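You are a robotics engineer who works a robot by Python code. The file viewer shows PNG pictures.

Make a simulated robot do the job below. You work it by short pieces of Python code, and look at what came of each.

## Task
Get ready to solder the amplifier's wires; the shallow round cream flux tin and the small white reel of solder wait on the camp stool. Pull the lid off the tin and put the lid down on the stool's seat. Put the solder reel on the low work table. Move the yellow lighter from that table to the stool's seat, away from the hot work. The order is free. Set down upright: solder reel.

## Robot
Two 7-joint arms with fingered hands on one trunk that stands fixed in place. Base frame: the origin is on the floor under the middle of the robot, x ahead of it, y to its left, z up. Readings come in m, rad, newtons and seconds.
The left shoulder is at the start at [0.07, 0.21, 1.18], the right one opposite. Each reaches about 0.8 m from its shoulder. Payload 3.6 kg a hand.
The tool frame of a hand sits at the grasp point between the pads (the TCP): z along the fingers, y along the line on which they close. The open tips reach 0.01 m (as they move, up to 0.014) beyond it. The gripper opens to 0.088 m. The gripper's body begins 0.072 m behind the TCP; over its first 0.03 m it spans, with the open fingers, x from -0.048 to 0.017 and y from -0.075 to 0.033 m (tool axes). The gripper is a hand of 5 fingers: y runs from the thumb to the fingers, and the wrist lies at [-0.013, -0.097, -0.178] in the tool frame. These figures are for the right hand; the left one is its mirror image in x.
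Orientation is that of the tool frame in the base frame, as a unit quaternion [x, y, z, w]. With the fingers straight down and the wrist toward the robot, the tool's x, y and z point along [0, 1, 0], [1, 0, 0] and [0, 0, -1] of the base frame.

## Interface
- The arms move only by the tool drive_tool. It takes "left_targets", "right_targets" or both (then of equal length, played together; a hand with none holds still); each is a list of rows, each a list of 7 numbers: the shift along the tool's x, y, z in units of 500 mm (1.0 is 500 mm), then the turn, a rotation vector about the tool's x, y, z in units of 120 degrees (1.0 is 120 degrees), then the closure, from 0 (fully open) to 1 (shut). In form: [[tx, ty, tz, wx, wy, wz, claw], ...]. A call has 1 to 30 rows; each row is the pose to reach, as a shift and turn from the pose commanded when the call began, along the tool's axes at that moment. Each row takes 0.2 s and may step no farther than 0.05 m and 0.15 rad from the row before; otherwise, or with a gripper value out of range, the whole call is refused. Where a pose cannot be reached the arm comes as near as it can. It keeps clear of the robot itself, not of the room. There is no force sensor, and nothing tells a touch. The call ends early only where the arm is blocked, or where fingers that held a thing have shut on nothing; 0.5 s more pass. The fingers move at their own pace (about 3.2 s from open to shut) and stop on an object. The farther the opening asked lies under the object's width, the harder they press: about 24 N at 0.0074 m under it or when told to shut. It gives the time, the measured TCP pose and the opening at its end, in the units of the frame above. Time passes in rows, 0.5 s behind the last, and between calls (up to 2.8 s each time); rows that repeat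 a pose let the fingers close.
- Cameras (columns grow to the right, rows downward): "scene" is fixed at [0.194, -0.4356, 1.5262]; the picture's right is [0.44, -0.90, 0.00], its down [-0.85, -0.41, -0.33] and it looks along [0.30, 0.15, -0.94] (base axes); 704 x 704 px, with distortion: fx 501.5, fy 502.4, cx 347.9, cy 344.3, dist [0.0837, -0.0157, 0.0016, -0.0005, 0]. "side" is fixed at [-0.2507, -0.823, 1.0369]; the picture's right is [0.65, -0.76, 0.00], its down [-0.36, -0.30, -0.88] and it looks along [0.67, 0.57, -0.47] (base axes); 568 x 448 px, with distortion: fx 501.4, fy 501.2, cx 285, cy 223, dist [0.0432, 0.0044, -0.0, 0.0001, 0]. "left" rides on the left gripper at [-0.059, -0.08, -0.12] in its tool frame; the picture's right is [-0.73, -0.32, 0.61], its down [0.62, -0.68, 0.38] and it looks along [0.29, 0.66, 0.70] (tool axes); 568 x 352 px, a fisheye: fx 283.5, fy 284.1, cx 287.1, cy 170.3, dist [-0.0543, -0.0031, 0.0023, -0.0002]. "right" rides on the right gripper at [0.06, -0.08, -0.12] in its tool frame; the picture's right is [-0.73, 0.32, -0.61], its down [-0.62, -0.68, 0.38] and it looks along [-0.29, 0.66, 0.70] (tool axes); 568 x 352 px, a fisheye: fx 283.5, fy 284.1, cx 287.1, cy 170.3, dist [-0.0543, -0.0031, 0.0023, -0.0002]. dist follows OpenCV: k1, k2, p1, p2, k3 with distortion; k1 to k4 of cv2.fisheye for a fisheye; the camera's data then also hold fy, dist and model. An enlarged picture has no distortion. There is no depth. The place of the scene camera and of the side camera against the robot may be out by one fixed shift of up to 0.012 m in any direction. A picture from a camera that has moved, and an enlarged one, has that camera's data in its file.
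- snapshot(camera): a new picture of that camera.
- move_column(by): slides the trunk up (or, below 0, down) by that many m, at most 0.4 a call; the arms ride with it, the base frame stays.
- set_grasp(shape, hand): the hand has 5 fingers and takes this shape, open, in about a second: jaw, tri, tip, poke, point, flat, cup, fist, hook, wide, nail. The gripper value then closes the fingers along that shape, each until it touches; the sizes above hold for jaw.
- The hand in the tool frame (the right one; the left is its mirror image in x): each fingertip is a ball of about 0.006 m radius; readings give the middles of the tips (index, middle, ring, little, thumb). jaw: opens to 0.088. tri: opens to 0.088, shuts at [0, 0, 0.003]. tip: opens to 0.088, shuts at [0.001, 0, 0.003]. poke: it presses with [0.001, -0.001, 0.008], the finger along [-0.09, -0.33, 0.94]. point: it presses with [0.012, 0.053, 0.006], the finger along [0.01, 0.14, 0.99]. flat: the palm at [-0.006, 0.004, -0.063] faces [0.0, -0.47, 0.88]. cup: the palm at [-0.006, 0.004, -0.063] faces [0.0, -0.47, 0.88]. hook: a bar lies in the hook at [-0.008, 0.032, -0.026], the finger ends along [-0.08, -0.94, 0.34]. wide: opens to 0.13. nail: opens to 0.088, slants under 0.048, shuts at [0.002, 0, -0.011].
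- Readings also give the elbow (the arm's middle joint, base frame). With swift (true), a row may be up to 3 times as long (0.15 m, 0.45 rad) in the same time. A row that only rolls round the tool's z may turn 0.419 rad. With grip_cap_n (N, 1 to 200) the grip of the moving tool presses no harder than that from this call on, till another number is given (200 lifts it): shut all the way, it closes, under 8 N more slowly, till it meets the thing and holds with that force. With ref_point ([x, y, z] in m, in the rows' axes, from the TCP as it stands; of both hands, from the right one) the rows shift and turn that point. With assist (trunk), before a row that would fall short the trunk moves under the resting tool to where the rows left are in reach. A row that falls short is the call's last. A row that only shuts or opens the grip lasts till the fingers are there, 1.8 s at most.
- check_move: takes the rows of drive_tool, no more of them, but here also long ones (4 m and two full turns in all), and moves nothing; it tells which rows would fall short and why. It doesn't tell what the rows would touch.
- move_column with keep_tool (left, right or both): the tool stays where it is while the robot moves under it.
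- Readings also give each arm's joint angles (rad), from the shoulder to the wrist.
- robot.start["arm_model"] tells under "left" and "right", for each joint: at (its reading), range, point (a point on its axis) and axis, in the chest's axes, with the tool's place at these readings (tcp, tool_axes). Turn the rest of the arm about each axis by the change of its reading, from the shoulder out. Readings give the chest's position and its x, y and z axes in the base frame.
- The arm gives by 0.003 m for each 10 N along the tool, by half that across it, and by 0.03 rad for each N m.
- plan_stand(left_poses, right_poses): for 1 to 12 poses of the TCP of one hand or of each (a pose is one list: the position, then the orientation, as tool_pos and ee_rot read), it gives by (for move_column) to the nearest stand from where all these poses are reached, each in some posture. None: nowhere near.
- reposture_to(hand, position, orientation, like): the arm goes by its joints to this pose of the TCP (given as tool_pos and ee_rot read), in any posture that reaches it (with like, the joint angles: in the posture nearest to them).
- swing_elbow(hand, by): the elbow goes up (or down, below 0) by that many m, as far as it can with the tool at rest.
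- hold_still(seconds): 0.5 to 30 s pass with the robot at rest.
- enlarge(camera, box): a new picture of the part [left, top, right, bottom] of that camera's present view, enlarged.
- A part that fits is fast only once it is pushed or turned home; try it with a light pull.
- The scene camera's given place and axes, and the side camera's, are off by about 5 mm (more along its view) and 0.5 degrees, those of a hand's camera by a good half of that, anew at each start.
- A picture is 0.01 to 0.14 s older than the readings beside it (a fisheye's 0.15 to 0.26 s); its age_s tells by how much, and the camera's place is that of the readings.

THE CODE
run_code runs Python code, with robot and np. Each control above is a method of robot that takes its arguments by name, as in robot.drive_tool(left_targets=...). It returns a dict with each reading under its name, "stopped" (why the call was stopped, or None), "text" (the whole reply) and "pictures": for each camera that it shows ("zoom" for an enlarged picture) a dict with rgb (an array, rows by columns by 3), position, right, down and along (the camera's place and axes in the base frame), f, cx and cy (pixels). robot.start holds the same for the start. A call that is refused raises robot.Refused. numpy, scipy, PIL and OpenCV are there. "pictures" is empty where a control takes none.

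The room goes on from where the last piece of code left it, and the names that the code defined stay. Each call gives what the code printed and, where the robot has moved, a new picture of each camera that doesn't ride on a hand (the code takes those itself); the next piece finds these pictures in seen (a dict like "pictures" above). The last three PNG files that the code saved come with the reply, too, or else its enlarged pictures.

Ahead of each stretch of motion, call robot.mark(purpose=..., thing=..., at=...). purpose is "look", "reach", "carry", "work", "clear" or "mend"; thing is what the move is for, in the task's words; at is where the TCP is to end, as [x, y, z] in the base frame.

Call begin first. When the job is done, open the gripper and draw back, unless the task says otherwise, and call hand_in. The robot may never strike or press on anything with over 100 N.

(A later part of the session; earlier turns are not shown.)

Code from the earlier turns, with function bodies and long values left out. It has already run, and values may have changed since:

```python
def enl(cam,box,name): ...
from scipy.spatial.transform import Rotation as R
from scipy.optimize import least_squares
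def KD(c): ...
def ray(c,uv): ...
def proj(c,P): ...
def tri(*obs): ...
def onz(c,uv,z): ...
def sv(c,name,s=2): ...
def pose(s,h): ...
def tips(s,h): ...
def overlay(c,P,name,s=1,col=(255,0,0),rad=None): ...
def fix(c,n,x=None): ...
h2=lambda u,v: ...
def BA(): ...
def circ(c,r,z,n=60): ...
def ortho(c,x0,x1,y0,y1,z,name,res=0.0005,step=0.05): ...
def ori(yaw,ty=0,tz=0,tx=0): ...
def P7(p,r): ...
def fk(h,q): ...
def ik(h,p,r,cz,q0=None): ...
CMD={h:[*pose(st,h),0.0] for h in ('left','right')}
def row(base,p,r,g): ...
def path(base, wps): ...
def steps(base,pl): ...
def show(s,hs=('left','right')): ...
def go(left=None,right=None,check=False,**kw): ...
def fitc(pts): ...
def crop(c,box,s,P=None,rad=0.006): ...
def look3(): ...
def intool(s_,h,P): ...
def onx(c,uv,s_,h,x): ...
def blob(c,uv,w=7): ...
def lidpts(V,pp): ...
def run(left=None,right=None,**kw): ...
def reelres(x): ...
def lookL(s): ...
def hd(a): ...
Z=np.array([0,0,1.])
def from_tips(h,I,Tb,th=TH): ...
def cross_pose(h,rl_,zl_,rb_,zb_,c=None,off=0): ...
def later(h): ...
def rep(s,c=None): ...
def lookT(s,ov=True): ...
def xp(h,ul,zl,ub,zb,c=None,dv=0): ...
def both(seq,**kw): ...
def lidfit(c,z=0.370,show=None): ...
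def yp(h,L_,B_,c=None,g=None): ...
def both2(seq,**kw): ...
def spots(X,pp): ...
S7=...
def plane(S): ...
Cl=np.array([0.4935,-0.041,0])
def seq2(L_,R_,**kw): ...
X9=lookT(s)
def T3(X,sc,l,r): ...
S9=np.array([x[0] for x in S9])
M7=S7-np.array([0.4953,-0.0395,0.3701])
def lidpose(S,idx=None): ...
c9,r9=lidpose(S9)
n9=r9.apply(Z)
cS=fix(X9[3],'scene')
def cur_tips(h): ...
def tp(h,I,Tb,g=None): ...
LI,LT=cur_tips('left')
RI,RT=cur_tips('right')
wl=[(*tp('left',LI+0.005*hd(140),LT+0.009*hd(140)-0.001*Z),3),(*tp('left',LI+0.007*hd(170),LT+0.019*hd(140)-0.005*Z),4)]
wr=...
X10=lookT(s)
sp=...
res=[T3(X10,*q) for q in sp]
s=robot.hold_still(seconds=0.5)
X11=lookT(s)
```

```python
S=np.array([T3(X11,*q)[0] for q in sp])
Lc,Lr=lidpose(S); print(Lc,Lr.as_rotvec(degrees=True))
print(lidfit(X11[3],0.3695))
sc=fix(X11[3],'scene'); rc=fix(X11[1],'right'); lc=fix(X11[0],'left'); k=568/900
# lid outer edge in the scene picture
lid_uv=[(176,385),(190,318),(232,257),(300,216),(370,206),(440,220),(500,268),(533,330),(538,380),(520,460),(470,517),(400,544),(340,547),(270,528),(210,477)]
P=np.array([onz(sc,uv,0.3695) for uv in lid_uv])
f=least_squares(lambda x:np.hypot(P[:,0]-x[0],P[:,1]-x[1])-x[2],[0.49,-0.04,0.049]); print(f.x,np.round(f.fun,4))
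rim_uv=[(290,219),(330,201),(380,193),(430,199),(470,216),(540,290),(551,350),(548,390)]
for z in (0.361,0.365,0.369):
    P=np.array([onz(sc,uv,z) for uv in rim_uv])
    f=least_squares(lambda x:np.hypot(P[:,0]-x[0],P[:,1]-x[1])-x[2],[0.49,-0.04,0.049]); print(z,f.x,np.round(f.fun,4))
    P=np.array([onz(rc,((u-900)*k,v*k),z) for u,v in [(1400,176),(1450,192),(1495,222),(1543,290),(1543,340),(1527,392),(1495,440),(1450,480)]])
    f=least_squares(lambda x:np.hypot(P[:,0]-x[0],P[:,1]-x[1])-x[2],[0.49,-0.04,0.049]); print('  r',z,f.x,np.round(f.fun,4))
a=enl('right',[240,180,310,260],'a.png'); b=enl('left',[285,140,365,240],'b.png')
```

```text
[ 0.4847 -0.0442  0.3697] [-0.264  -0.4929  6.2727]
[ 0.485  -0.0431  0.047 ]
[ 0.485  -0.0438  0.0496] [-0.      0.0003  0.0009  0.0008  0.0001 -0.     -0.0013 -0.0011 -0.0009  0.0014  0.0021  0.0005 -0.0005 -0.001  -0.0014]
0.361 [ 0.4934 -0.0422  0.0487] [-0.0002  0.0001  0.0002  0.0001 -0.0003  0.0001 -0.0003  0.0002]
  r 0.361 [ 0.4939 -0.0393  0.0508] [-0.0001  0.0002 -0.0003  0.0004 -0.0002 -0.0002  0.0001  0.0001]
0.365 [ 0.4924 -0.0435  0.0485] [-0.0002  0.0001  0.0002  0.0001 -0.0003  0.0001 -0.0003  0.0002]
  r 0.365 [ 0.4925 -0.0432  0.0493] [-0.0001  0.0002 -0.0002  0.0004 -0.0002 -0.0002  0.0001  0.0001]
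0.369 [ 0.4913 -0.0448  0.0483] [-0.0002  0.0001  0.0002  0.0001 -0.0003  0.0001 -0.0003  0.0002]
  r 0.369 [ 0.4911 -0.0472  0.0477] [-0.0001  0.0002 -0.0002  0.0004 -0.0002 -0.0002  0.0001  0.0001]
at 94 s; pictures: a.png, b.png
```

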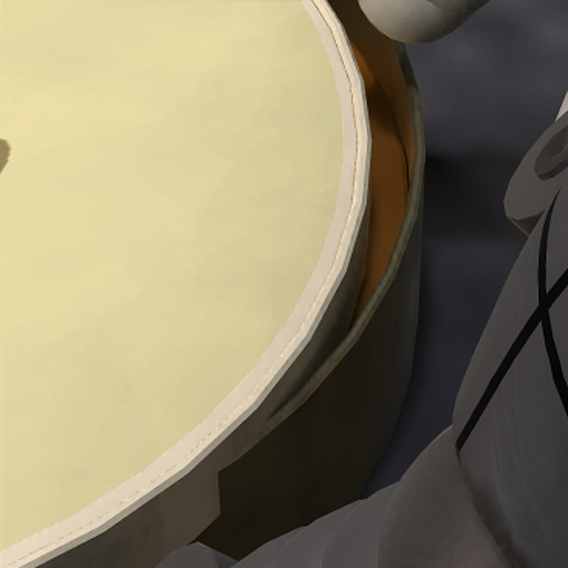

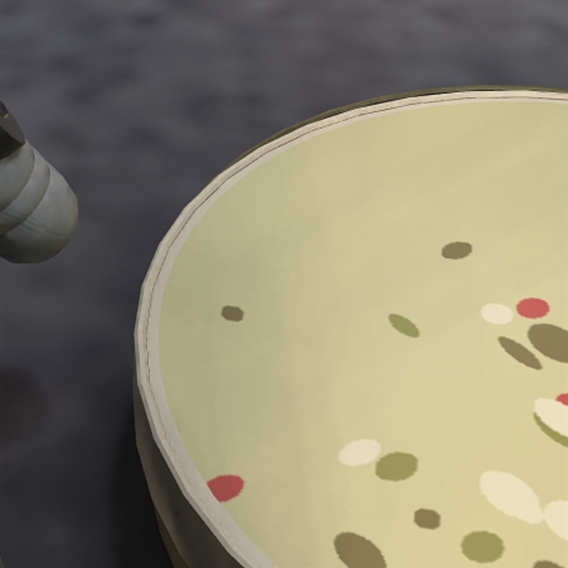

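```python
Bc=np.array([0.4925,-0.0435,0]); L0=np.array([0.4848,-0.044,0])
def four(c,ax,rad,z,far=3,near=25):
    c=np.array([c[0],c[1],0.]); out={}
    out['left']=from_tips('left',c+rad*hd(ax-far)+z*Z,c+rad*hd(ax+near)+z*Z)
    out['right']=from_tips('right',c+rad*hd(ax+180+far)+z*Z,c+rad*hd(ax+180-near)+z*Z)
    return out
for h in ('left','right'):
    print(h,CMD[h][0],CMD[h][2],'cmd tips',cur_tips(h),'meas',tips(s,h)[[0,4]])
    print([ (np.round(j['range'],2)) for j in (robot.start['arm_model'][h]['joints'] if 'joints' in robot.start['arm_model'][h] else [])])
DST=np.array([0.581,0.039,0])
for ax in (108,102,96,90):
    u=hd(ax); off=L0-Bc; c=L0-u*(off@u)
    F=four(c,ax,0.0547,0.3645)
    W={}
    for h,sg in (('left',1),('right',-1)):
        p,r,g=F[h]
        W[h]=[(p+sg*u*0.006+0.008*Z,r,g,7),(p+sg*u*0.004,r,g,3),(p-sg*u*0.003,r,g,2),(p-sg*u*0.003+0.025*Z,r,g,3),(p-sg*u*0.003+0.025*Z+DST-c,r,g,6),(p-sg*u*0.003-0.014*Z+DST-c,r,g,3),(p+sg*u*0.015-0.013*Z+DST-c,r,g,2),(p+sg*u*0.05+0.06*Z+DST-c,r,g,4)]
    print(ax,c,F['left'][2]); go(left=W['left'],right=W['right'],check=True)
```

```text
left [0.4662 0.007  0.3715] 0.34577166679920535 cmd tips (array([0.4991, 0.0178, 0.3752]), array([ 0.4353, -0.0071,  0.3636])) meas [[ 0.5003  0.0175  0.3755]
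 [ 0.4364 -0.008   0.3647]]
[]
right [ 0.5088 -0.0858  0.3728] 0.34577166679920535 cmd tips (array([ 0.537 , -0.0654,  0.3749]), array([ 0.4791, -0.1028,  0.3666])) meas [[ 0.537  -0.0647  0.3753]
 [ 0.4786 -0.103   0.3679]]
[]
108 [ 0.4854 -0.0458  0.    ] 0.8308897697332922
left 30 rows (np.float64(0.0308), 0.031)
right 30 rows (np.float64(0.0308), 0.067)
every row is in reach
left fingertips at the last pose, as now bent (base frame): [[0.57, 0.15, 0.424], [0.52, 0.161, 0.452], [0.51, 0.173, 0.447], [0.504, 0.182, 0.444], [0.509, 0.116, 0.424]]
right fingertips at the last pose, as now bent (base frame): [[0.638, -0.056, 0.425], [0.605, -0.095, 0.453], [0.604, -0.109, 0.448], [0.605, -0.121, 0.446], [0.569, -0.065, 0.425]]
102 [ 0.485  -0.0451  0.    ] 0.8308897697332916
left 30 rows (np.float64(0.0307), 0.024)
right 30 rows (np.float64(0.0307), 0.081)
every row is in reach
left fingertips at the last pose, as now bent (base frame): [[0.582, 0.15, 0.424], [0.534, 0.167, 0.452], [0.525, 0.18, 0.447], [0.52, 0.189, 0.444], [0.517, 0.123, 0.424]]
right fingertips at the last pose, as now bent (base frame): [[0.628, -0.061, 0.425], [0.591, -0.096, 0.453], [0.588, -0.111, 0.448], [0.588, -0.122, 0.446], [0.558, -0.063, 0.425]]
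96 [ 0.4848 -0.0443  0.    ] 0.8308897697332926
left 30 rows (np.float64(0.0306), 0.026)
right 30 rows (np.float64(0.0306), 0.096)
every row is in reach
left fingertips at the last pose, as now bent (base frame): [[0.593, 0.15, 0.424], [0.547, 0.171, 0.452], [0.54, 0.185, 0.447], [0.536, 0.195, 0.444], [0.526, 0.129, 0.424]]
right fingertips at the last pose, as now bent (base frame): [[0.617, -0.065, 0.425], [0.576, -0.097, 0.453], [0.572, -0.111, 0.448], [0.571, -0.122, 0.446], [0.547, -0.06, 0.425]]
90 [ 0.4848 -0.0435  0.    ] 0.830889769733292
left 30 rows (np.float64(0.0305), 0.035)
right 30 rows (np.float64(0.0305), 0.111)
every row is in reach
left fingertips at the last pose, as now bent (base frame): [[0.605, 0.148, 0.424], [0.561, 0.174, 0.452], [0.555, 0.188, 0.447], [0.552, 0.198, 0.444], [0.536, 0.134, 0.424]]
right fingertips at the last pose, as now bent (base frame): [[0.606, -0.069, 0.425], [0.562, -0.095, 0.453], [0.556, -0.109, 0.448], [0.554, -0.12, 0.446], [0.537, -0.056, 0.425]]
at 94 s; pictures: scene, side
```

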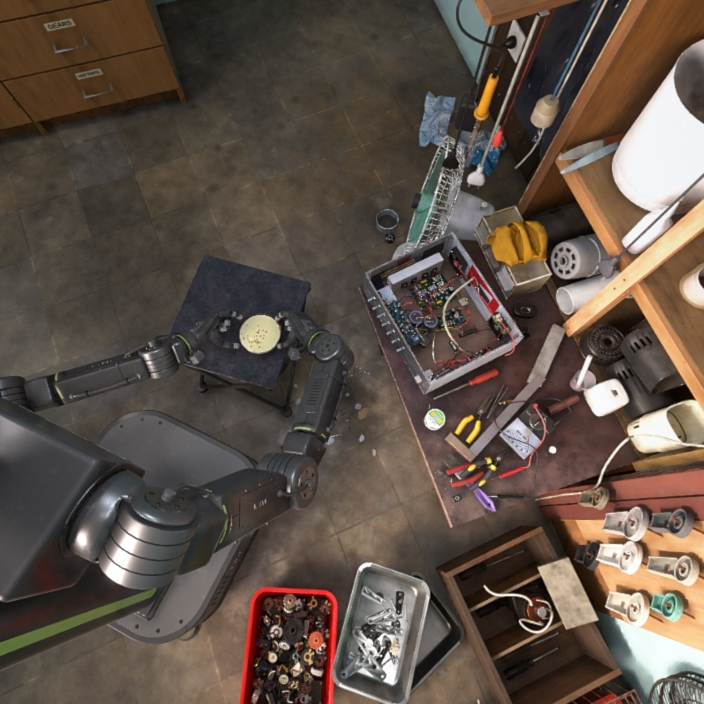

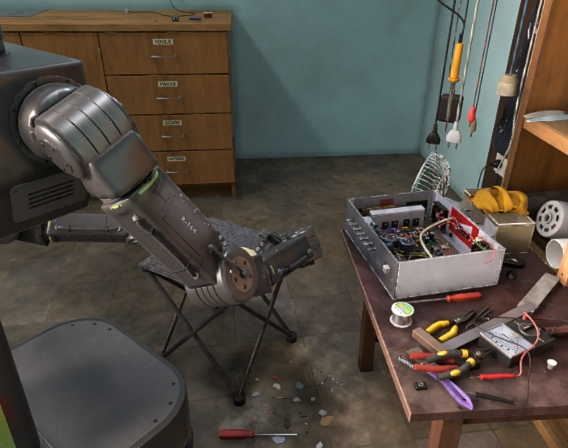

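```python
ax=100; u=hd(ax); off=L0-Bc; cg=L0-u*(off@u)
F=four(cg,ax,0.0547,0.3635)
W={}
for h,sg in (('left',1),('right',-1)):
    p,r,g=F[h]
    W[h]=[(p+sg*u*0.009+0.005*Z,r,g,8),(p+sg*u*0.004,r,g,2)]
    for q in path(CMD[h],W[h]):
        d=((1-q[2])*0.0885+0.0115)/2
        T=[q[0]+q[1].apply([0,e*d,0.0028]) for e in (1,-1)]
        print(h,[('lid %.4f body %.4f z %.4f'%(np.hypot(*(t-L0)[:2])-0.0552,np.hypot(*(t-Bc)[:2])-0.054,t[2])) for t in T])
```

```text
left ['lid 0.0094 body 0.0092 z 0.3741', 'lid 0.0077 body 0.0146 z 0.3647']
left ['lid 0.0100 body 0.0102 z 0.3730', 'lid 0.0084 body 0.0151 z 0.3657']
left ['lid 0.0102 body 0.0108 z 0.3721', 'lid 0.0087 body 0.0151 z 0.3665']
left ['lid 0.0101 body 0.0109 z 0.3712', 'lid 0.0087 body 0.0149 z 0.3672']
left ['lid 0.0096 body 0.0108 z 0.3704', 'lid 0.0085 body 0.0144 z 0.3677']
left ['lid 0.0090 body 0.0106 z 0.3697', 'lid 0.0080 body 0.0137 z 0.3681']
left ['lid 0.0083 body 0.0102 z 0.3691', 'lid 0.0075 body 0.0130 z 0.3684']
left ['lid 0.0076 body 0.0098 z 0.3685', 'lid 0.0070 body 0.0122 z 0.3685']
left ['lid 0.0060 body 0.0081 z 0.3667', 'lid 0.0054 body 0.0107 z 0.3667']
left ['lid 0.0027 body 0.0048 z 0.3635', 'lid 0.0024 body 0.0078 z 0.3635']
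right ['lid 0.0009 body -0.0038 z 0.3741', 'lid 0.0072 body 0.0105 z 0.3673']
right ['lid 0.0019 body -0.0018 z 0.3733', 'lid 0.0095 body 0.0131 z 0.3680']
right ['lid 0.0034 body 0.0007 z 0.3725', 'lid 0.0110 body 0.0147 z 0.3685']
right ['lid 0.0052 body 0.0033 z 0.3717', 'lid 0.0116 body 0.0154 z 0.3688']
right ['lid 0.0068 body 0.0056 z 0.3709', 'lid 0.0115 body 0.0154 z 0.3690']
right ['lid 0.0080 body 0.0075 z 0.3701', 'lid 0.0109 body 0.0147 z 0.3690']
right ['lid 0.0089 body 0.0089 z 0.3693', 'lid 0.0098 body 0.0136 z 0.3688']
right ['lid 0.0093 body 0.0098 z 0.3685', 'lid 0.0086 body 0.0122 z 0.3685']
right ['lid 0.0077 body 0.0082 z 0.3666', 'lid 0.0071 body 0.0109 z 0.3666']
right ['lid 0.0043 body 0.0048 z 0.3635', 'lid 0.0039 body 0.0078 z 0.3635']
at 94 s; pictures: none, as the robot has not moved
```

```python
robot.mark(purpose='mend',thing='lid of the flux tin',at=[float(x) for x in F['right'][0]])
s=run(left=W['left'],right=W['right'])
rep(s,L0); X12=lookT(s)
for h in ('left','right'): print(h,np.round(tips(s,h)[[0,4]]-np.array(cur_tips(h)),4))
```

```text
left 10 rows (np.float64(0.0046), 0.021)
right 10 rows (np.float64(0.0079), 0.075)
t 97.0 stopped None chest [0.0016, -0.0013, 0.8295]
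left [0.4654 0.0098 0.3654] err mm [ 0.8 -0.6 -0.2] rot err [-0.15 -0.31 -0.13] open 0.0142 q [0.093, 0.349, -0.801, 1.686, -0.255, -0.682, 1.702] elbow [0.1165, 0.2952, 0.5359]
right [ 0.4857 -0.1035  0.3668] err mm [1.  0.2 1.2] rot err [-0.26  0.05 -0.02] open 0.0145 q [0.028, 0.333, -0.302, 1.578, 0.864, -0.688, 0.286] elbow [0.1032, -0.3018, 0.5377]
  right index r 0.0582 ang -76.6 z 0.3644 [0.0007, 0.0125, 0.0038]
  right thumb r 0.0595 ang -103.2 z 0.3650 [-0.0002, -0.0145, 0.0022]
  left index r 0.0572 ang 96.3 z 0.3635 [0.0, 0.0133, 0.0027]
  left thumb r 0.0570 ang 124.9 z 0.3629 [0.0002, -0.0149, 0.0031]
left [[ 0.0009 -0.0006 -0.    ]
 [-0.0007 -0.0012 -0.0006]]
right [[ 0.0003  0.0014  0.0009]
 [-0.0003 -0.0003  0.0015]]
at 97 s; pictures: scene, side, a.png, b.png, c.png
```

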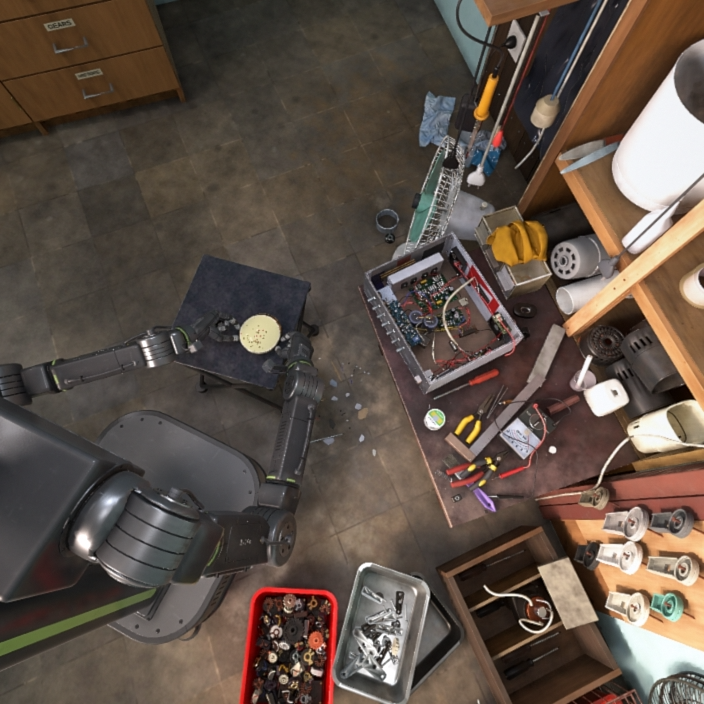

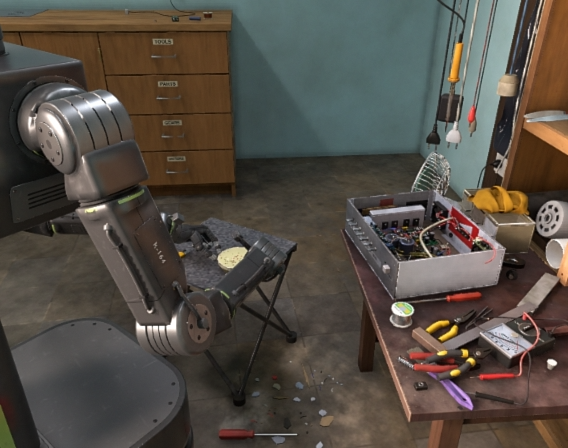

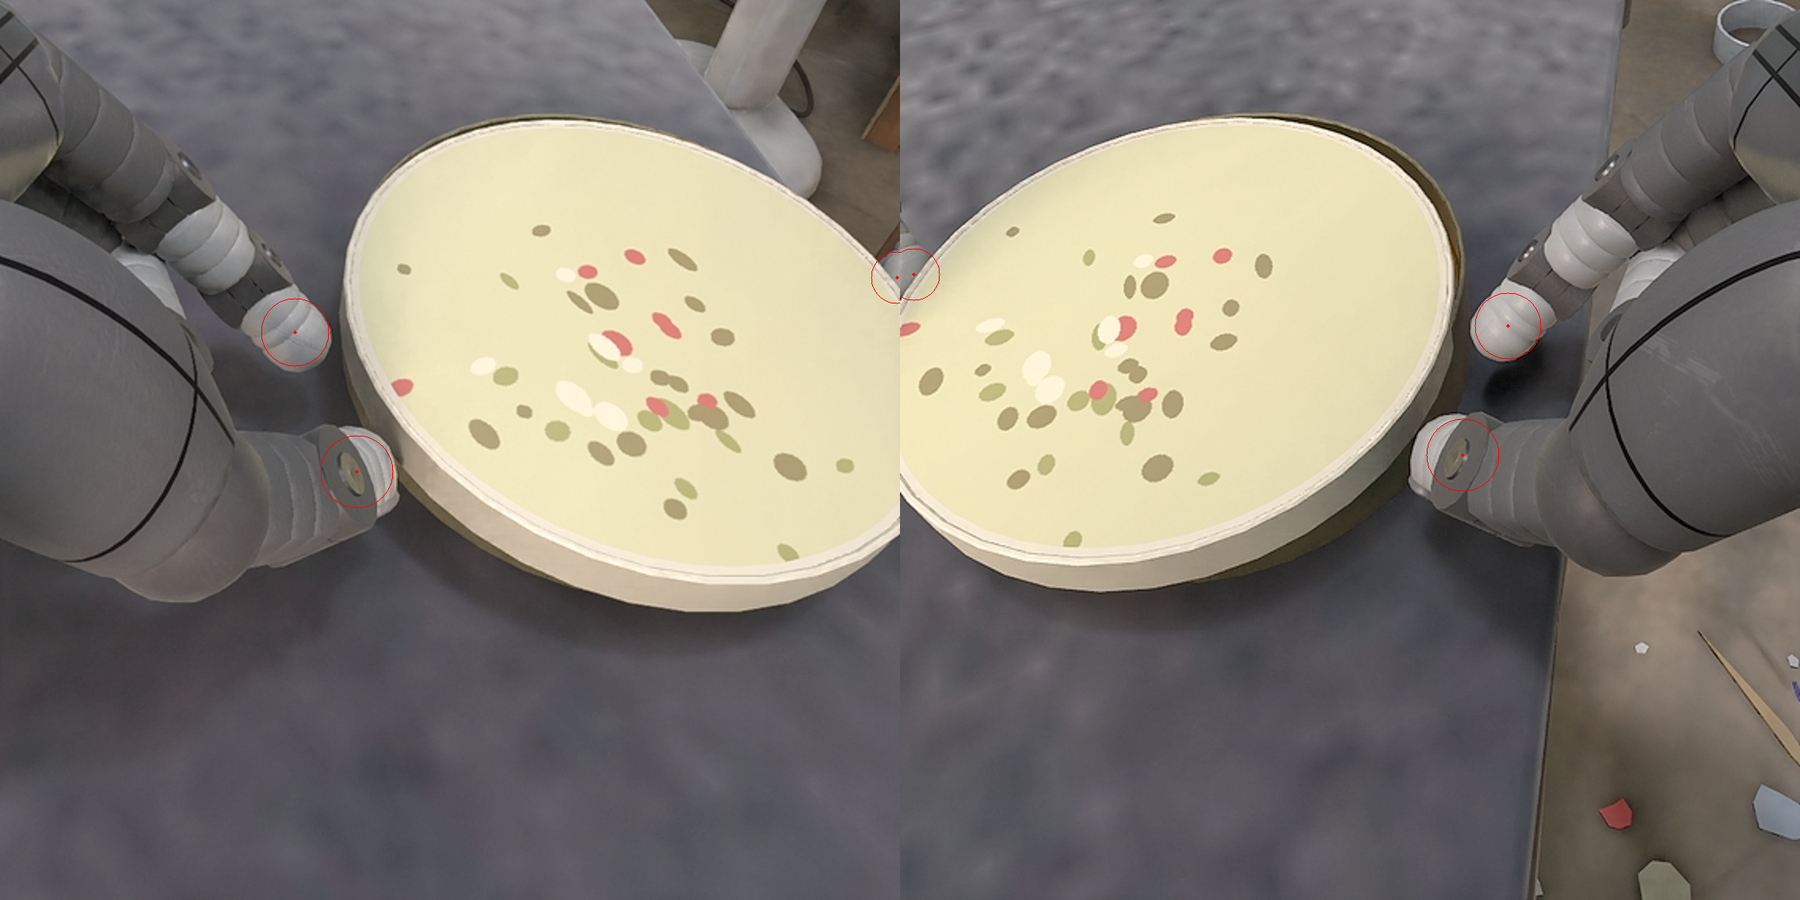

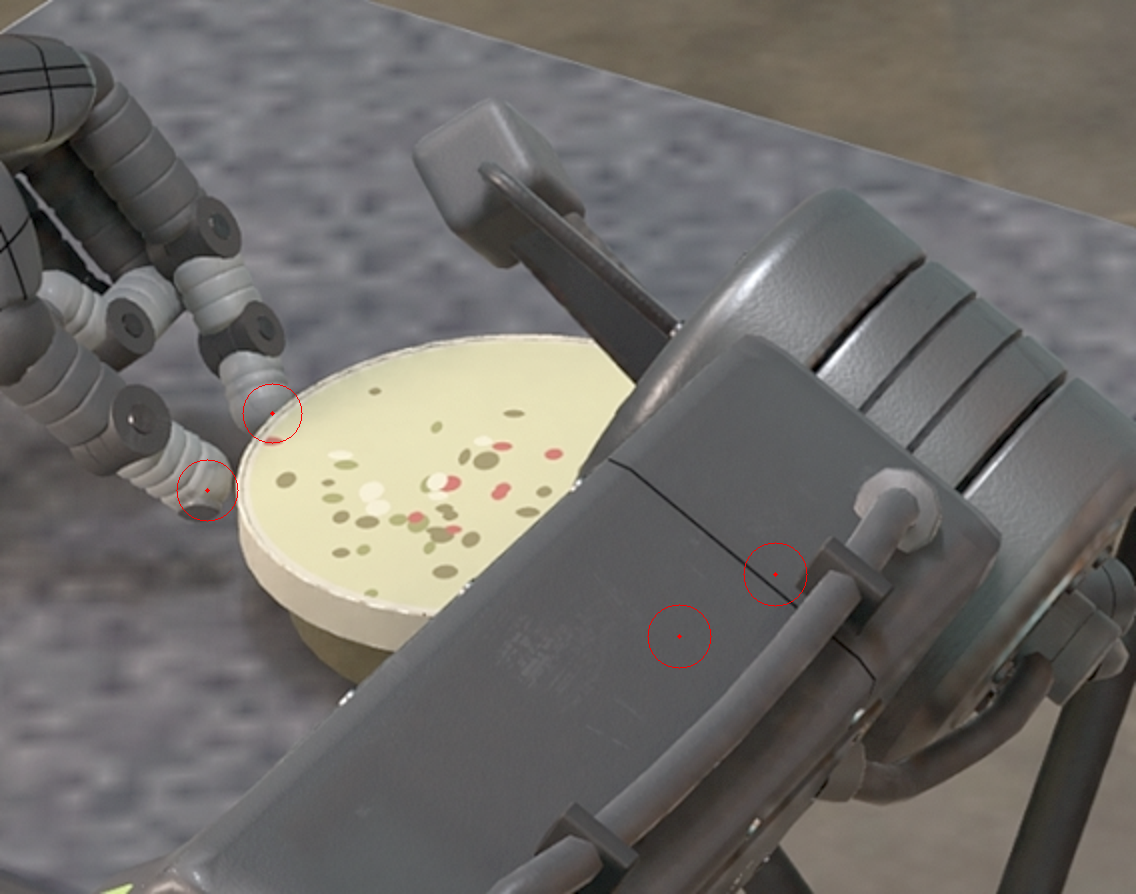

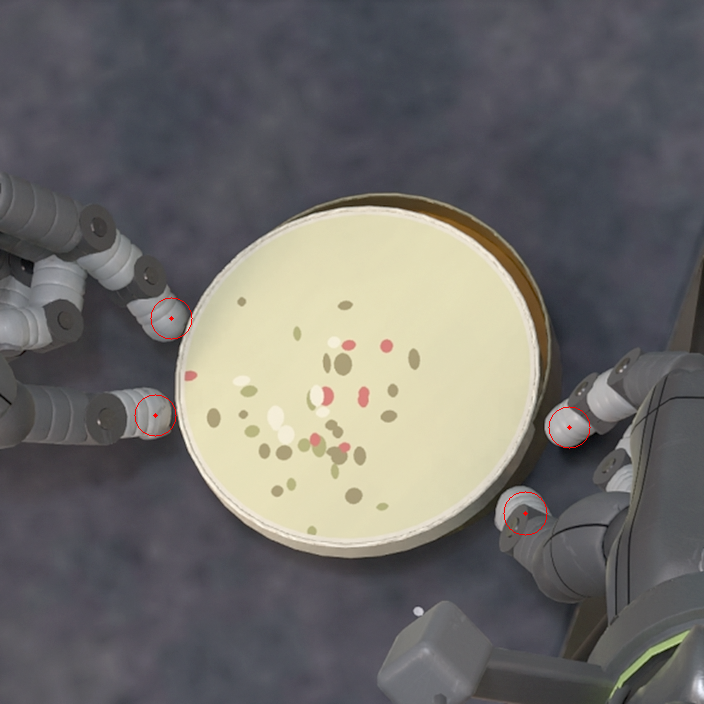

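```python
pl,rl,gl=CMD['left']; pr,rr,gr=CMD['right']
pl1=pl-u*0.0066+0.0010*Z; pr1=pr+u*0.0046-0.0003*Z
robot.mark(purpose='carry',thing='lid of the flux tin',at=[float(x) for x in pr1+0.012*Z])
s=run(left=[(pl1,rl,gl,3),(pl1+0.012*Z,rl,gl,4)],right=[(pr1,rr,gr,3),(pr1+0.012*Z,rr,gr,4)])
rep(s,cg); X13=lookT(s)
for h in ('left','right'): print(h,np.round(tips(s,h)[[0,4]]-np.array(cur_tips(h)),4))
```

```text
left 7 rows (np.float64(0.0043), 0.0)
right 7 rows (np.float64(0.0046), 0.0)
t 98.9 stopped None chest [0.0017, -0.0013, 0.8295]
left [0.4659 0.0036 0.3786] err mm [ 0.2 -0.3  0. ] rot err [-0.2  -0.23  0.11] open 0.0135 q [0.101, 0.34, -0.803, 1.723, -0.239, -0.733, 1.682] elbow [0.1198, 0.2948, 0.5357]
right [ 0.4839 -0.1001  0.3779] err mm [ 0.  -0.9  0.6] rot err [-0.34 -0.03 -0.05] open 0.018 q [0.021, 0.328, -0.295, 1.623, 0.826, -0.721, 0.33] elbow [0.1047, -0.3011, 0.537]
  right index r 0.0545 ang -77.3 z 0.3754 [0.0001, 0.013, 0.0034]
  right thumb r 0.0559 ang -106.1 z 0.3761 [-0.0002, -0.0145, 0.0022]
  left index r 0.0517 ang 97.0 z 0.3763 [0.0001, 0.0129, 0.003]
  left thumb r 0.0524 ang 128.0 z 0.3761 [0.0002, -0.0149, 0.0031]
left [[-0.0001 -0.0005 -0.0002]
 [-0.0013 -0.001  -0.0004]]
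right [[-0.0002 -0.0005  0.0002]
 [-0.0013 -0.0014  0.0009]]
at 99 s; pictures: scene, side, a.png, b.png, c.png
```

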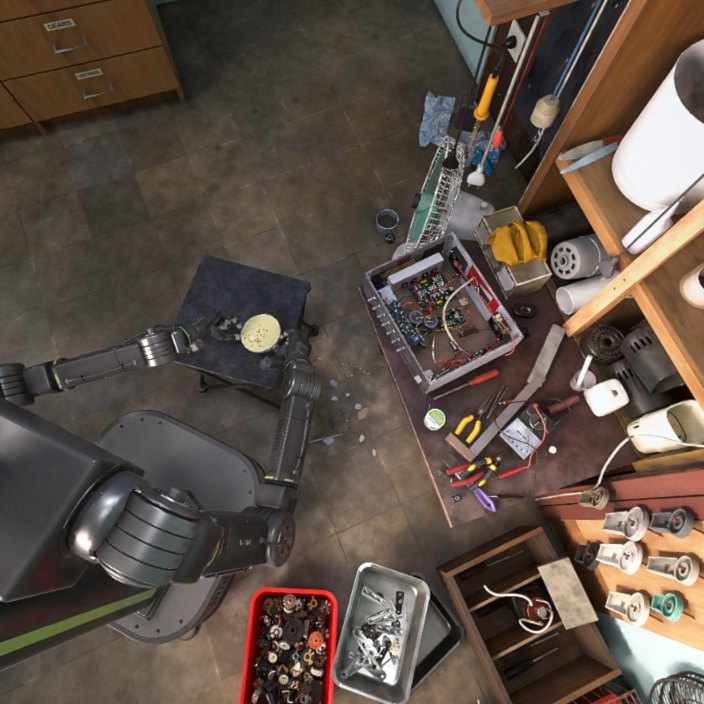

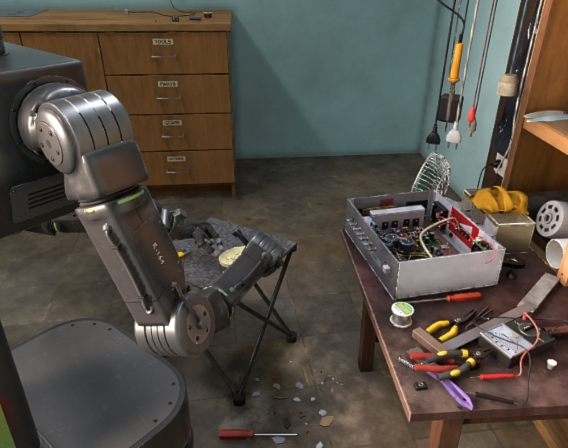

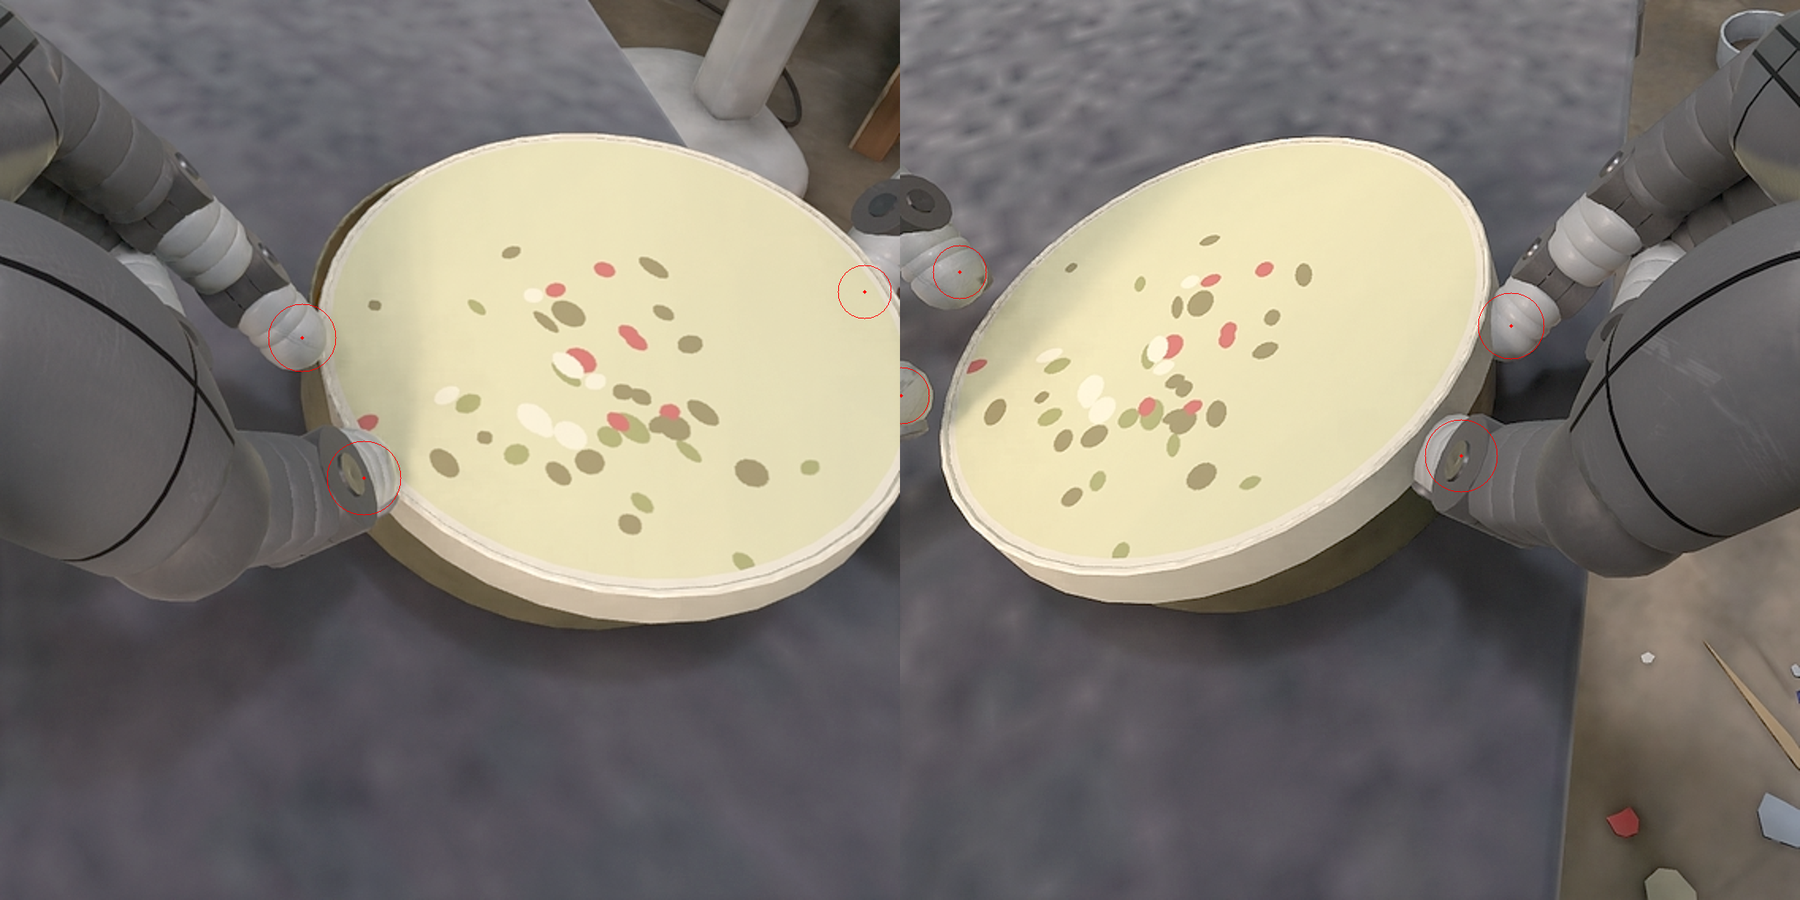

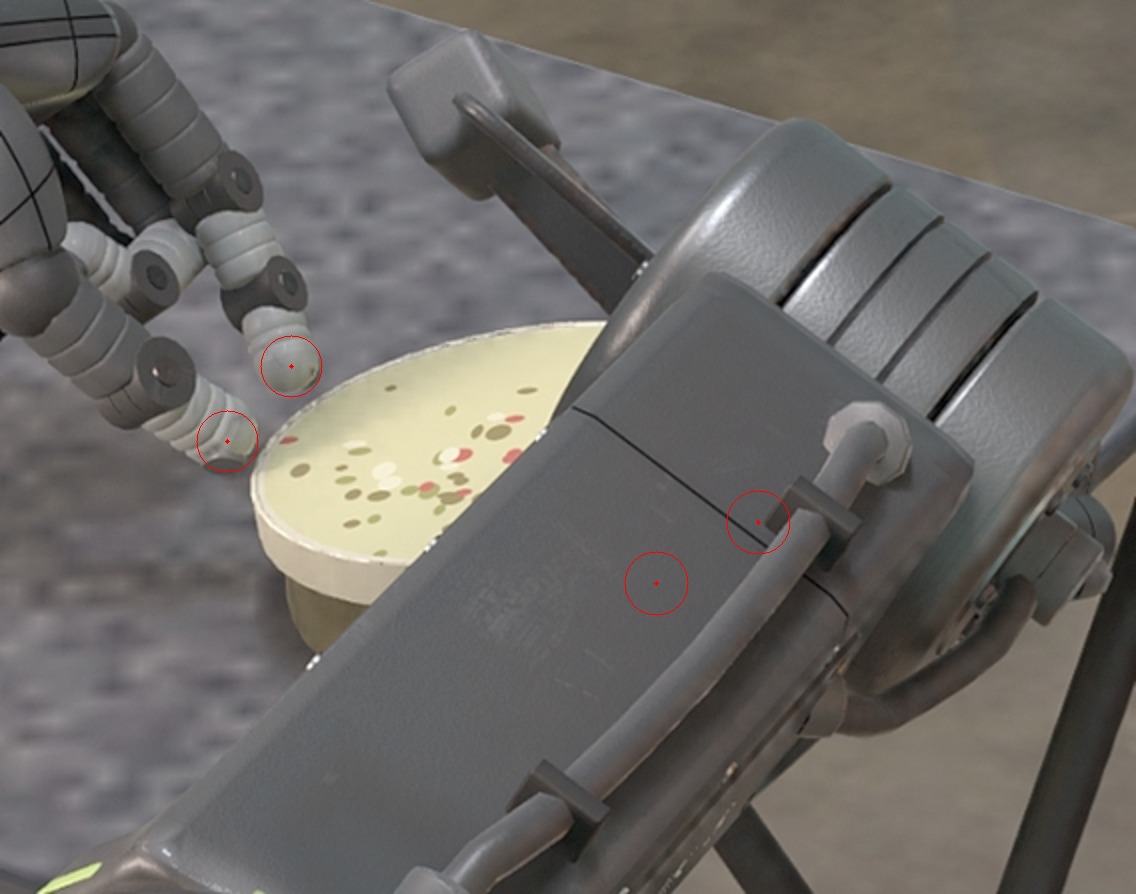

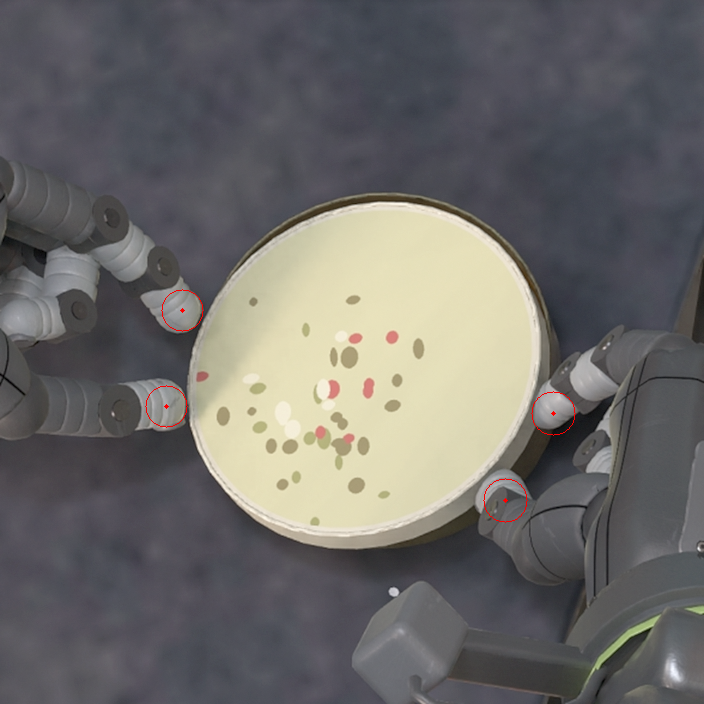

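```python
sp2=[((253.5,301.5),(375,305),(1071,267)), ((202,376.5),(368,422),(976,366)), ((223,416),(445,463),(995,412)), ((356.5,485),(751,473),(1202,475)), ((418.5,349),(653,267),(1303,274)), ((384,494.5),(810,467),(1250,483))]
res=[T3(X13,*q) for q in sp2]; print(res)
S=np.array([r_[0] for r_ in res]); Lc,Lr=lidpose(S); print(Lc,Lr.as_rotvec(degrees=True))
for h in ('left','right'):
    for i in (0,4):
        d=Lr.inv().apply(tips(s,h)[i]-Lc); print(h,i,'r %.4f z %.4f'%(np.hypot(d[0],d[1]),d[2]))
a=enl('right',[250,165,320,235],'a.png'); b=enl('left',[265,165,335,235],'b.png'); c=enl('right',[125,145,195,215],'c.png')
```

```text
[(array([ 0.4908, -0.0074,  0.3701]), [0.0001, 0.0007, 0.0008]), (array([ 0.4657, -0.0055,  0.3697]), [0.0003, 0.0008, 0.0011]), (array([ 0.4577, -0.0172,  0.3716]), [0.0004, 0.0007, 0.0011]), (array([ 0.4545, -0.062 ,  0.3789]), [0.0006, 0.0007, 0.0012]), (array([ 0.4964, -0.0577,  0.3784]), [0.0002, 0.0008, 0.0009]), (array([ 0.455 , -0.0704,  0.3805]), [0.0007, 0.0008, 0.0014])]
[ 0.4858 -0.0459  0.3764] [-9.3841  0.3461  6.1701]
left 0 r 0.0522 z 0.0085
left 4 r 0.0533 z 0.0067
right 0 r 0.0524 z -0.0095
right 4 r 0.0543 z -0.0089
at 99 s; pictures: a.png, b.png, c.png
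```

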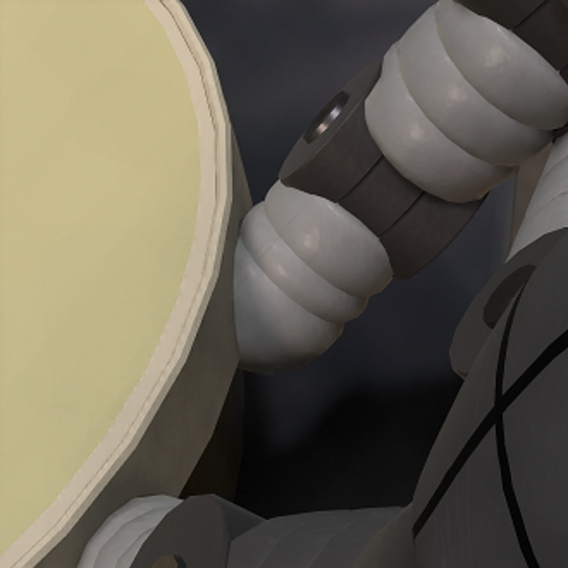

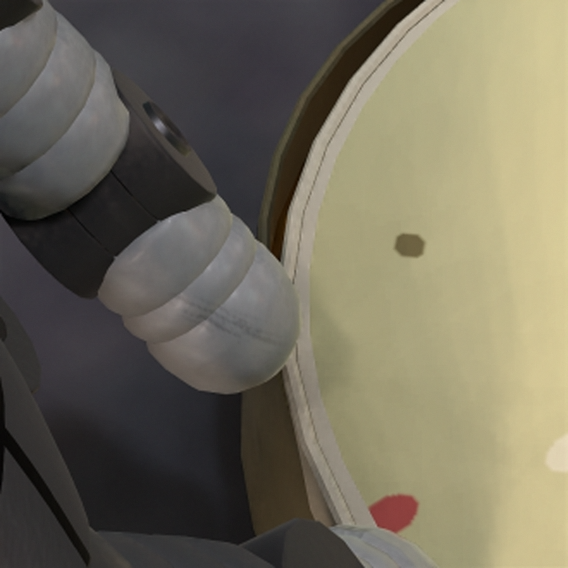

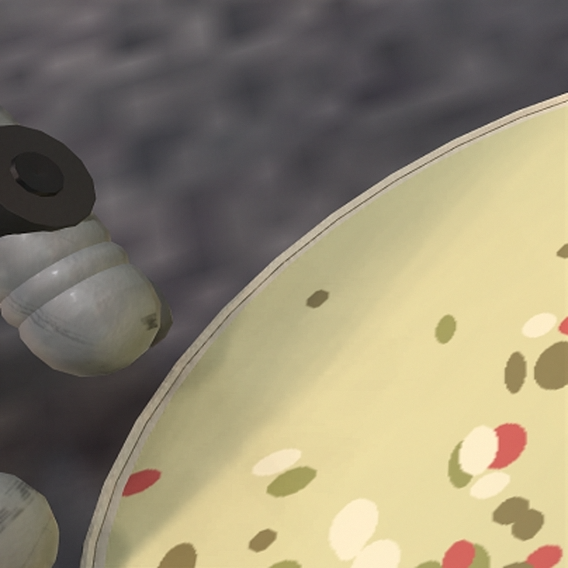

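```python
pl,rl,gl=CMD['left']; pr,rr,gr=CMD['right']
prE=pr-0.0078*Z-u*0.005; plE=pl-0.0082*Z+u*0.0055
robot.mark(purpose='mend',thing='lid of the flux tin',at=[float(x) for x in prE])
s=run(left=[(pl+u*0.0055-0.002*Z,rl,gl,2),(plE,rl,gl,3)],right=[(pr-0.010*Z-u*0.0008,rr,gr,2),(pr-0.0105*Z-u*0.0045,rr,gr,2),(prE,rr,gr,1)])
X14=lookT(s); lf=lidfit(X14[3],0.3695); print(lf); rep(s,np.array([lf[0],lf[1]-0.0008,0]))
for h in ('left','right'): print(h,np.round(tips(s,h)[[0,4]]-np.array(cur_tips(h)),4))
```

```text
left 5 rows (np.float64(0.0038), 0.0)
right 5 rows (np.float64(0.0067), 0.0)
t 100.4 stopped None chest [0.0008, 0.0009, 0.8308]
left [0.4634 0.0096 0.3701] err mm [-1.4  0.3 -0.3] rot err [-0.2  -0.23  0.11] open 0.0146 q [0.101, 0.354, -0.813, 1.7, -0.255, -0.702, 1.712] elbow [0.1181, 0.2986, 0.5405]
right [ 0.4865 -0.1034  0.3705] err mm [1.7 0.7 1. ] rot err [-0.34 -0.03 -0.05] open 0.0149 q [0.03, 0.335, -0.3, 1.587, 0.86, -0.696, 0.295] elbow [0.1056, -0.3045, 0.5424]
[ 0.4844 -0.0442  0.0471]
  right index r 0.0571 ang -73.5 z 0.3685 [0.0016, 0.014, 0.0041]
  right thumb r 0.0582 ang -102.3 z 0.3687 [-0.0002, -0.0145, 0.0022]
  left index r 0.0587 ang 97.3 z 0.3682 [0.0002, 0.0139, 0.0024]
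  left thumb r 0.0585 ang 125.8 z 0.3676 [0.0002, -0.0149, 0.0031]
left [[-0.0009  0.0009 -0.0001]
 [-0.0029 -0.0004 -0.0007]]
right [[0.0026 0.0027 0.0011]
 [0.0005 0.0002 0.0013]]
at 100 s; pictures: scene, side, a.png, b.png, c.png
```

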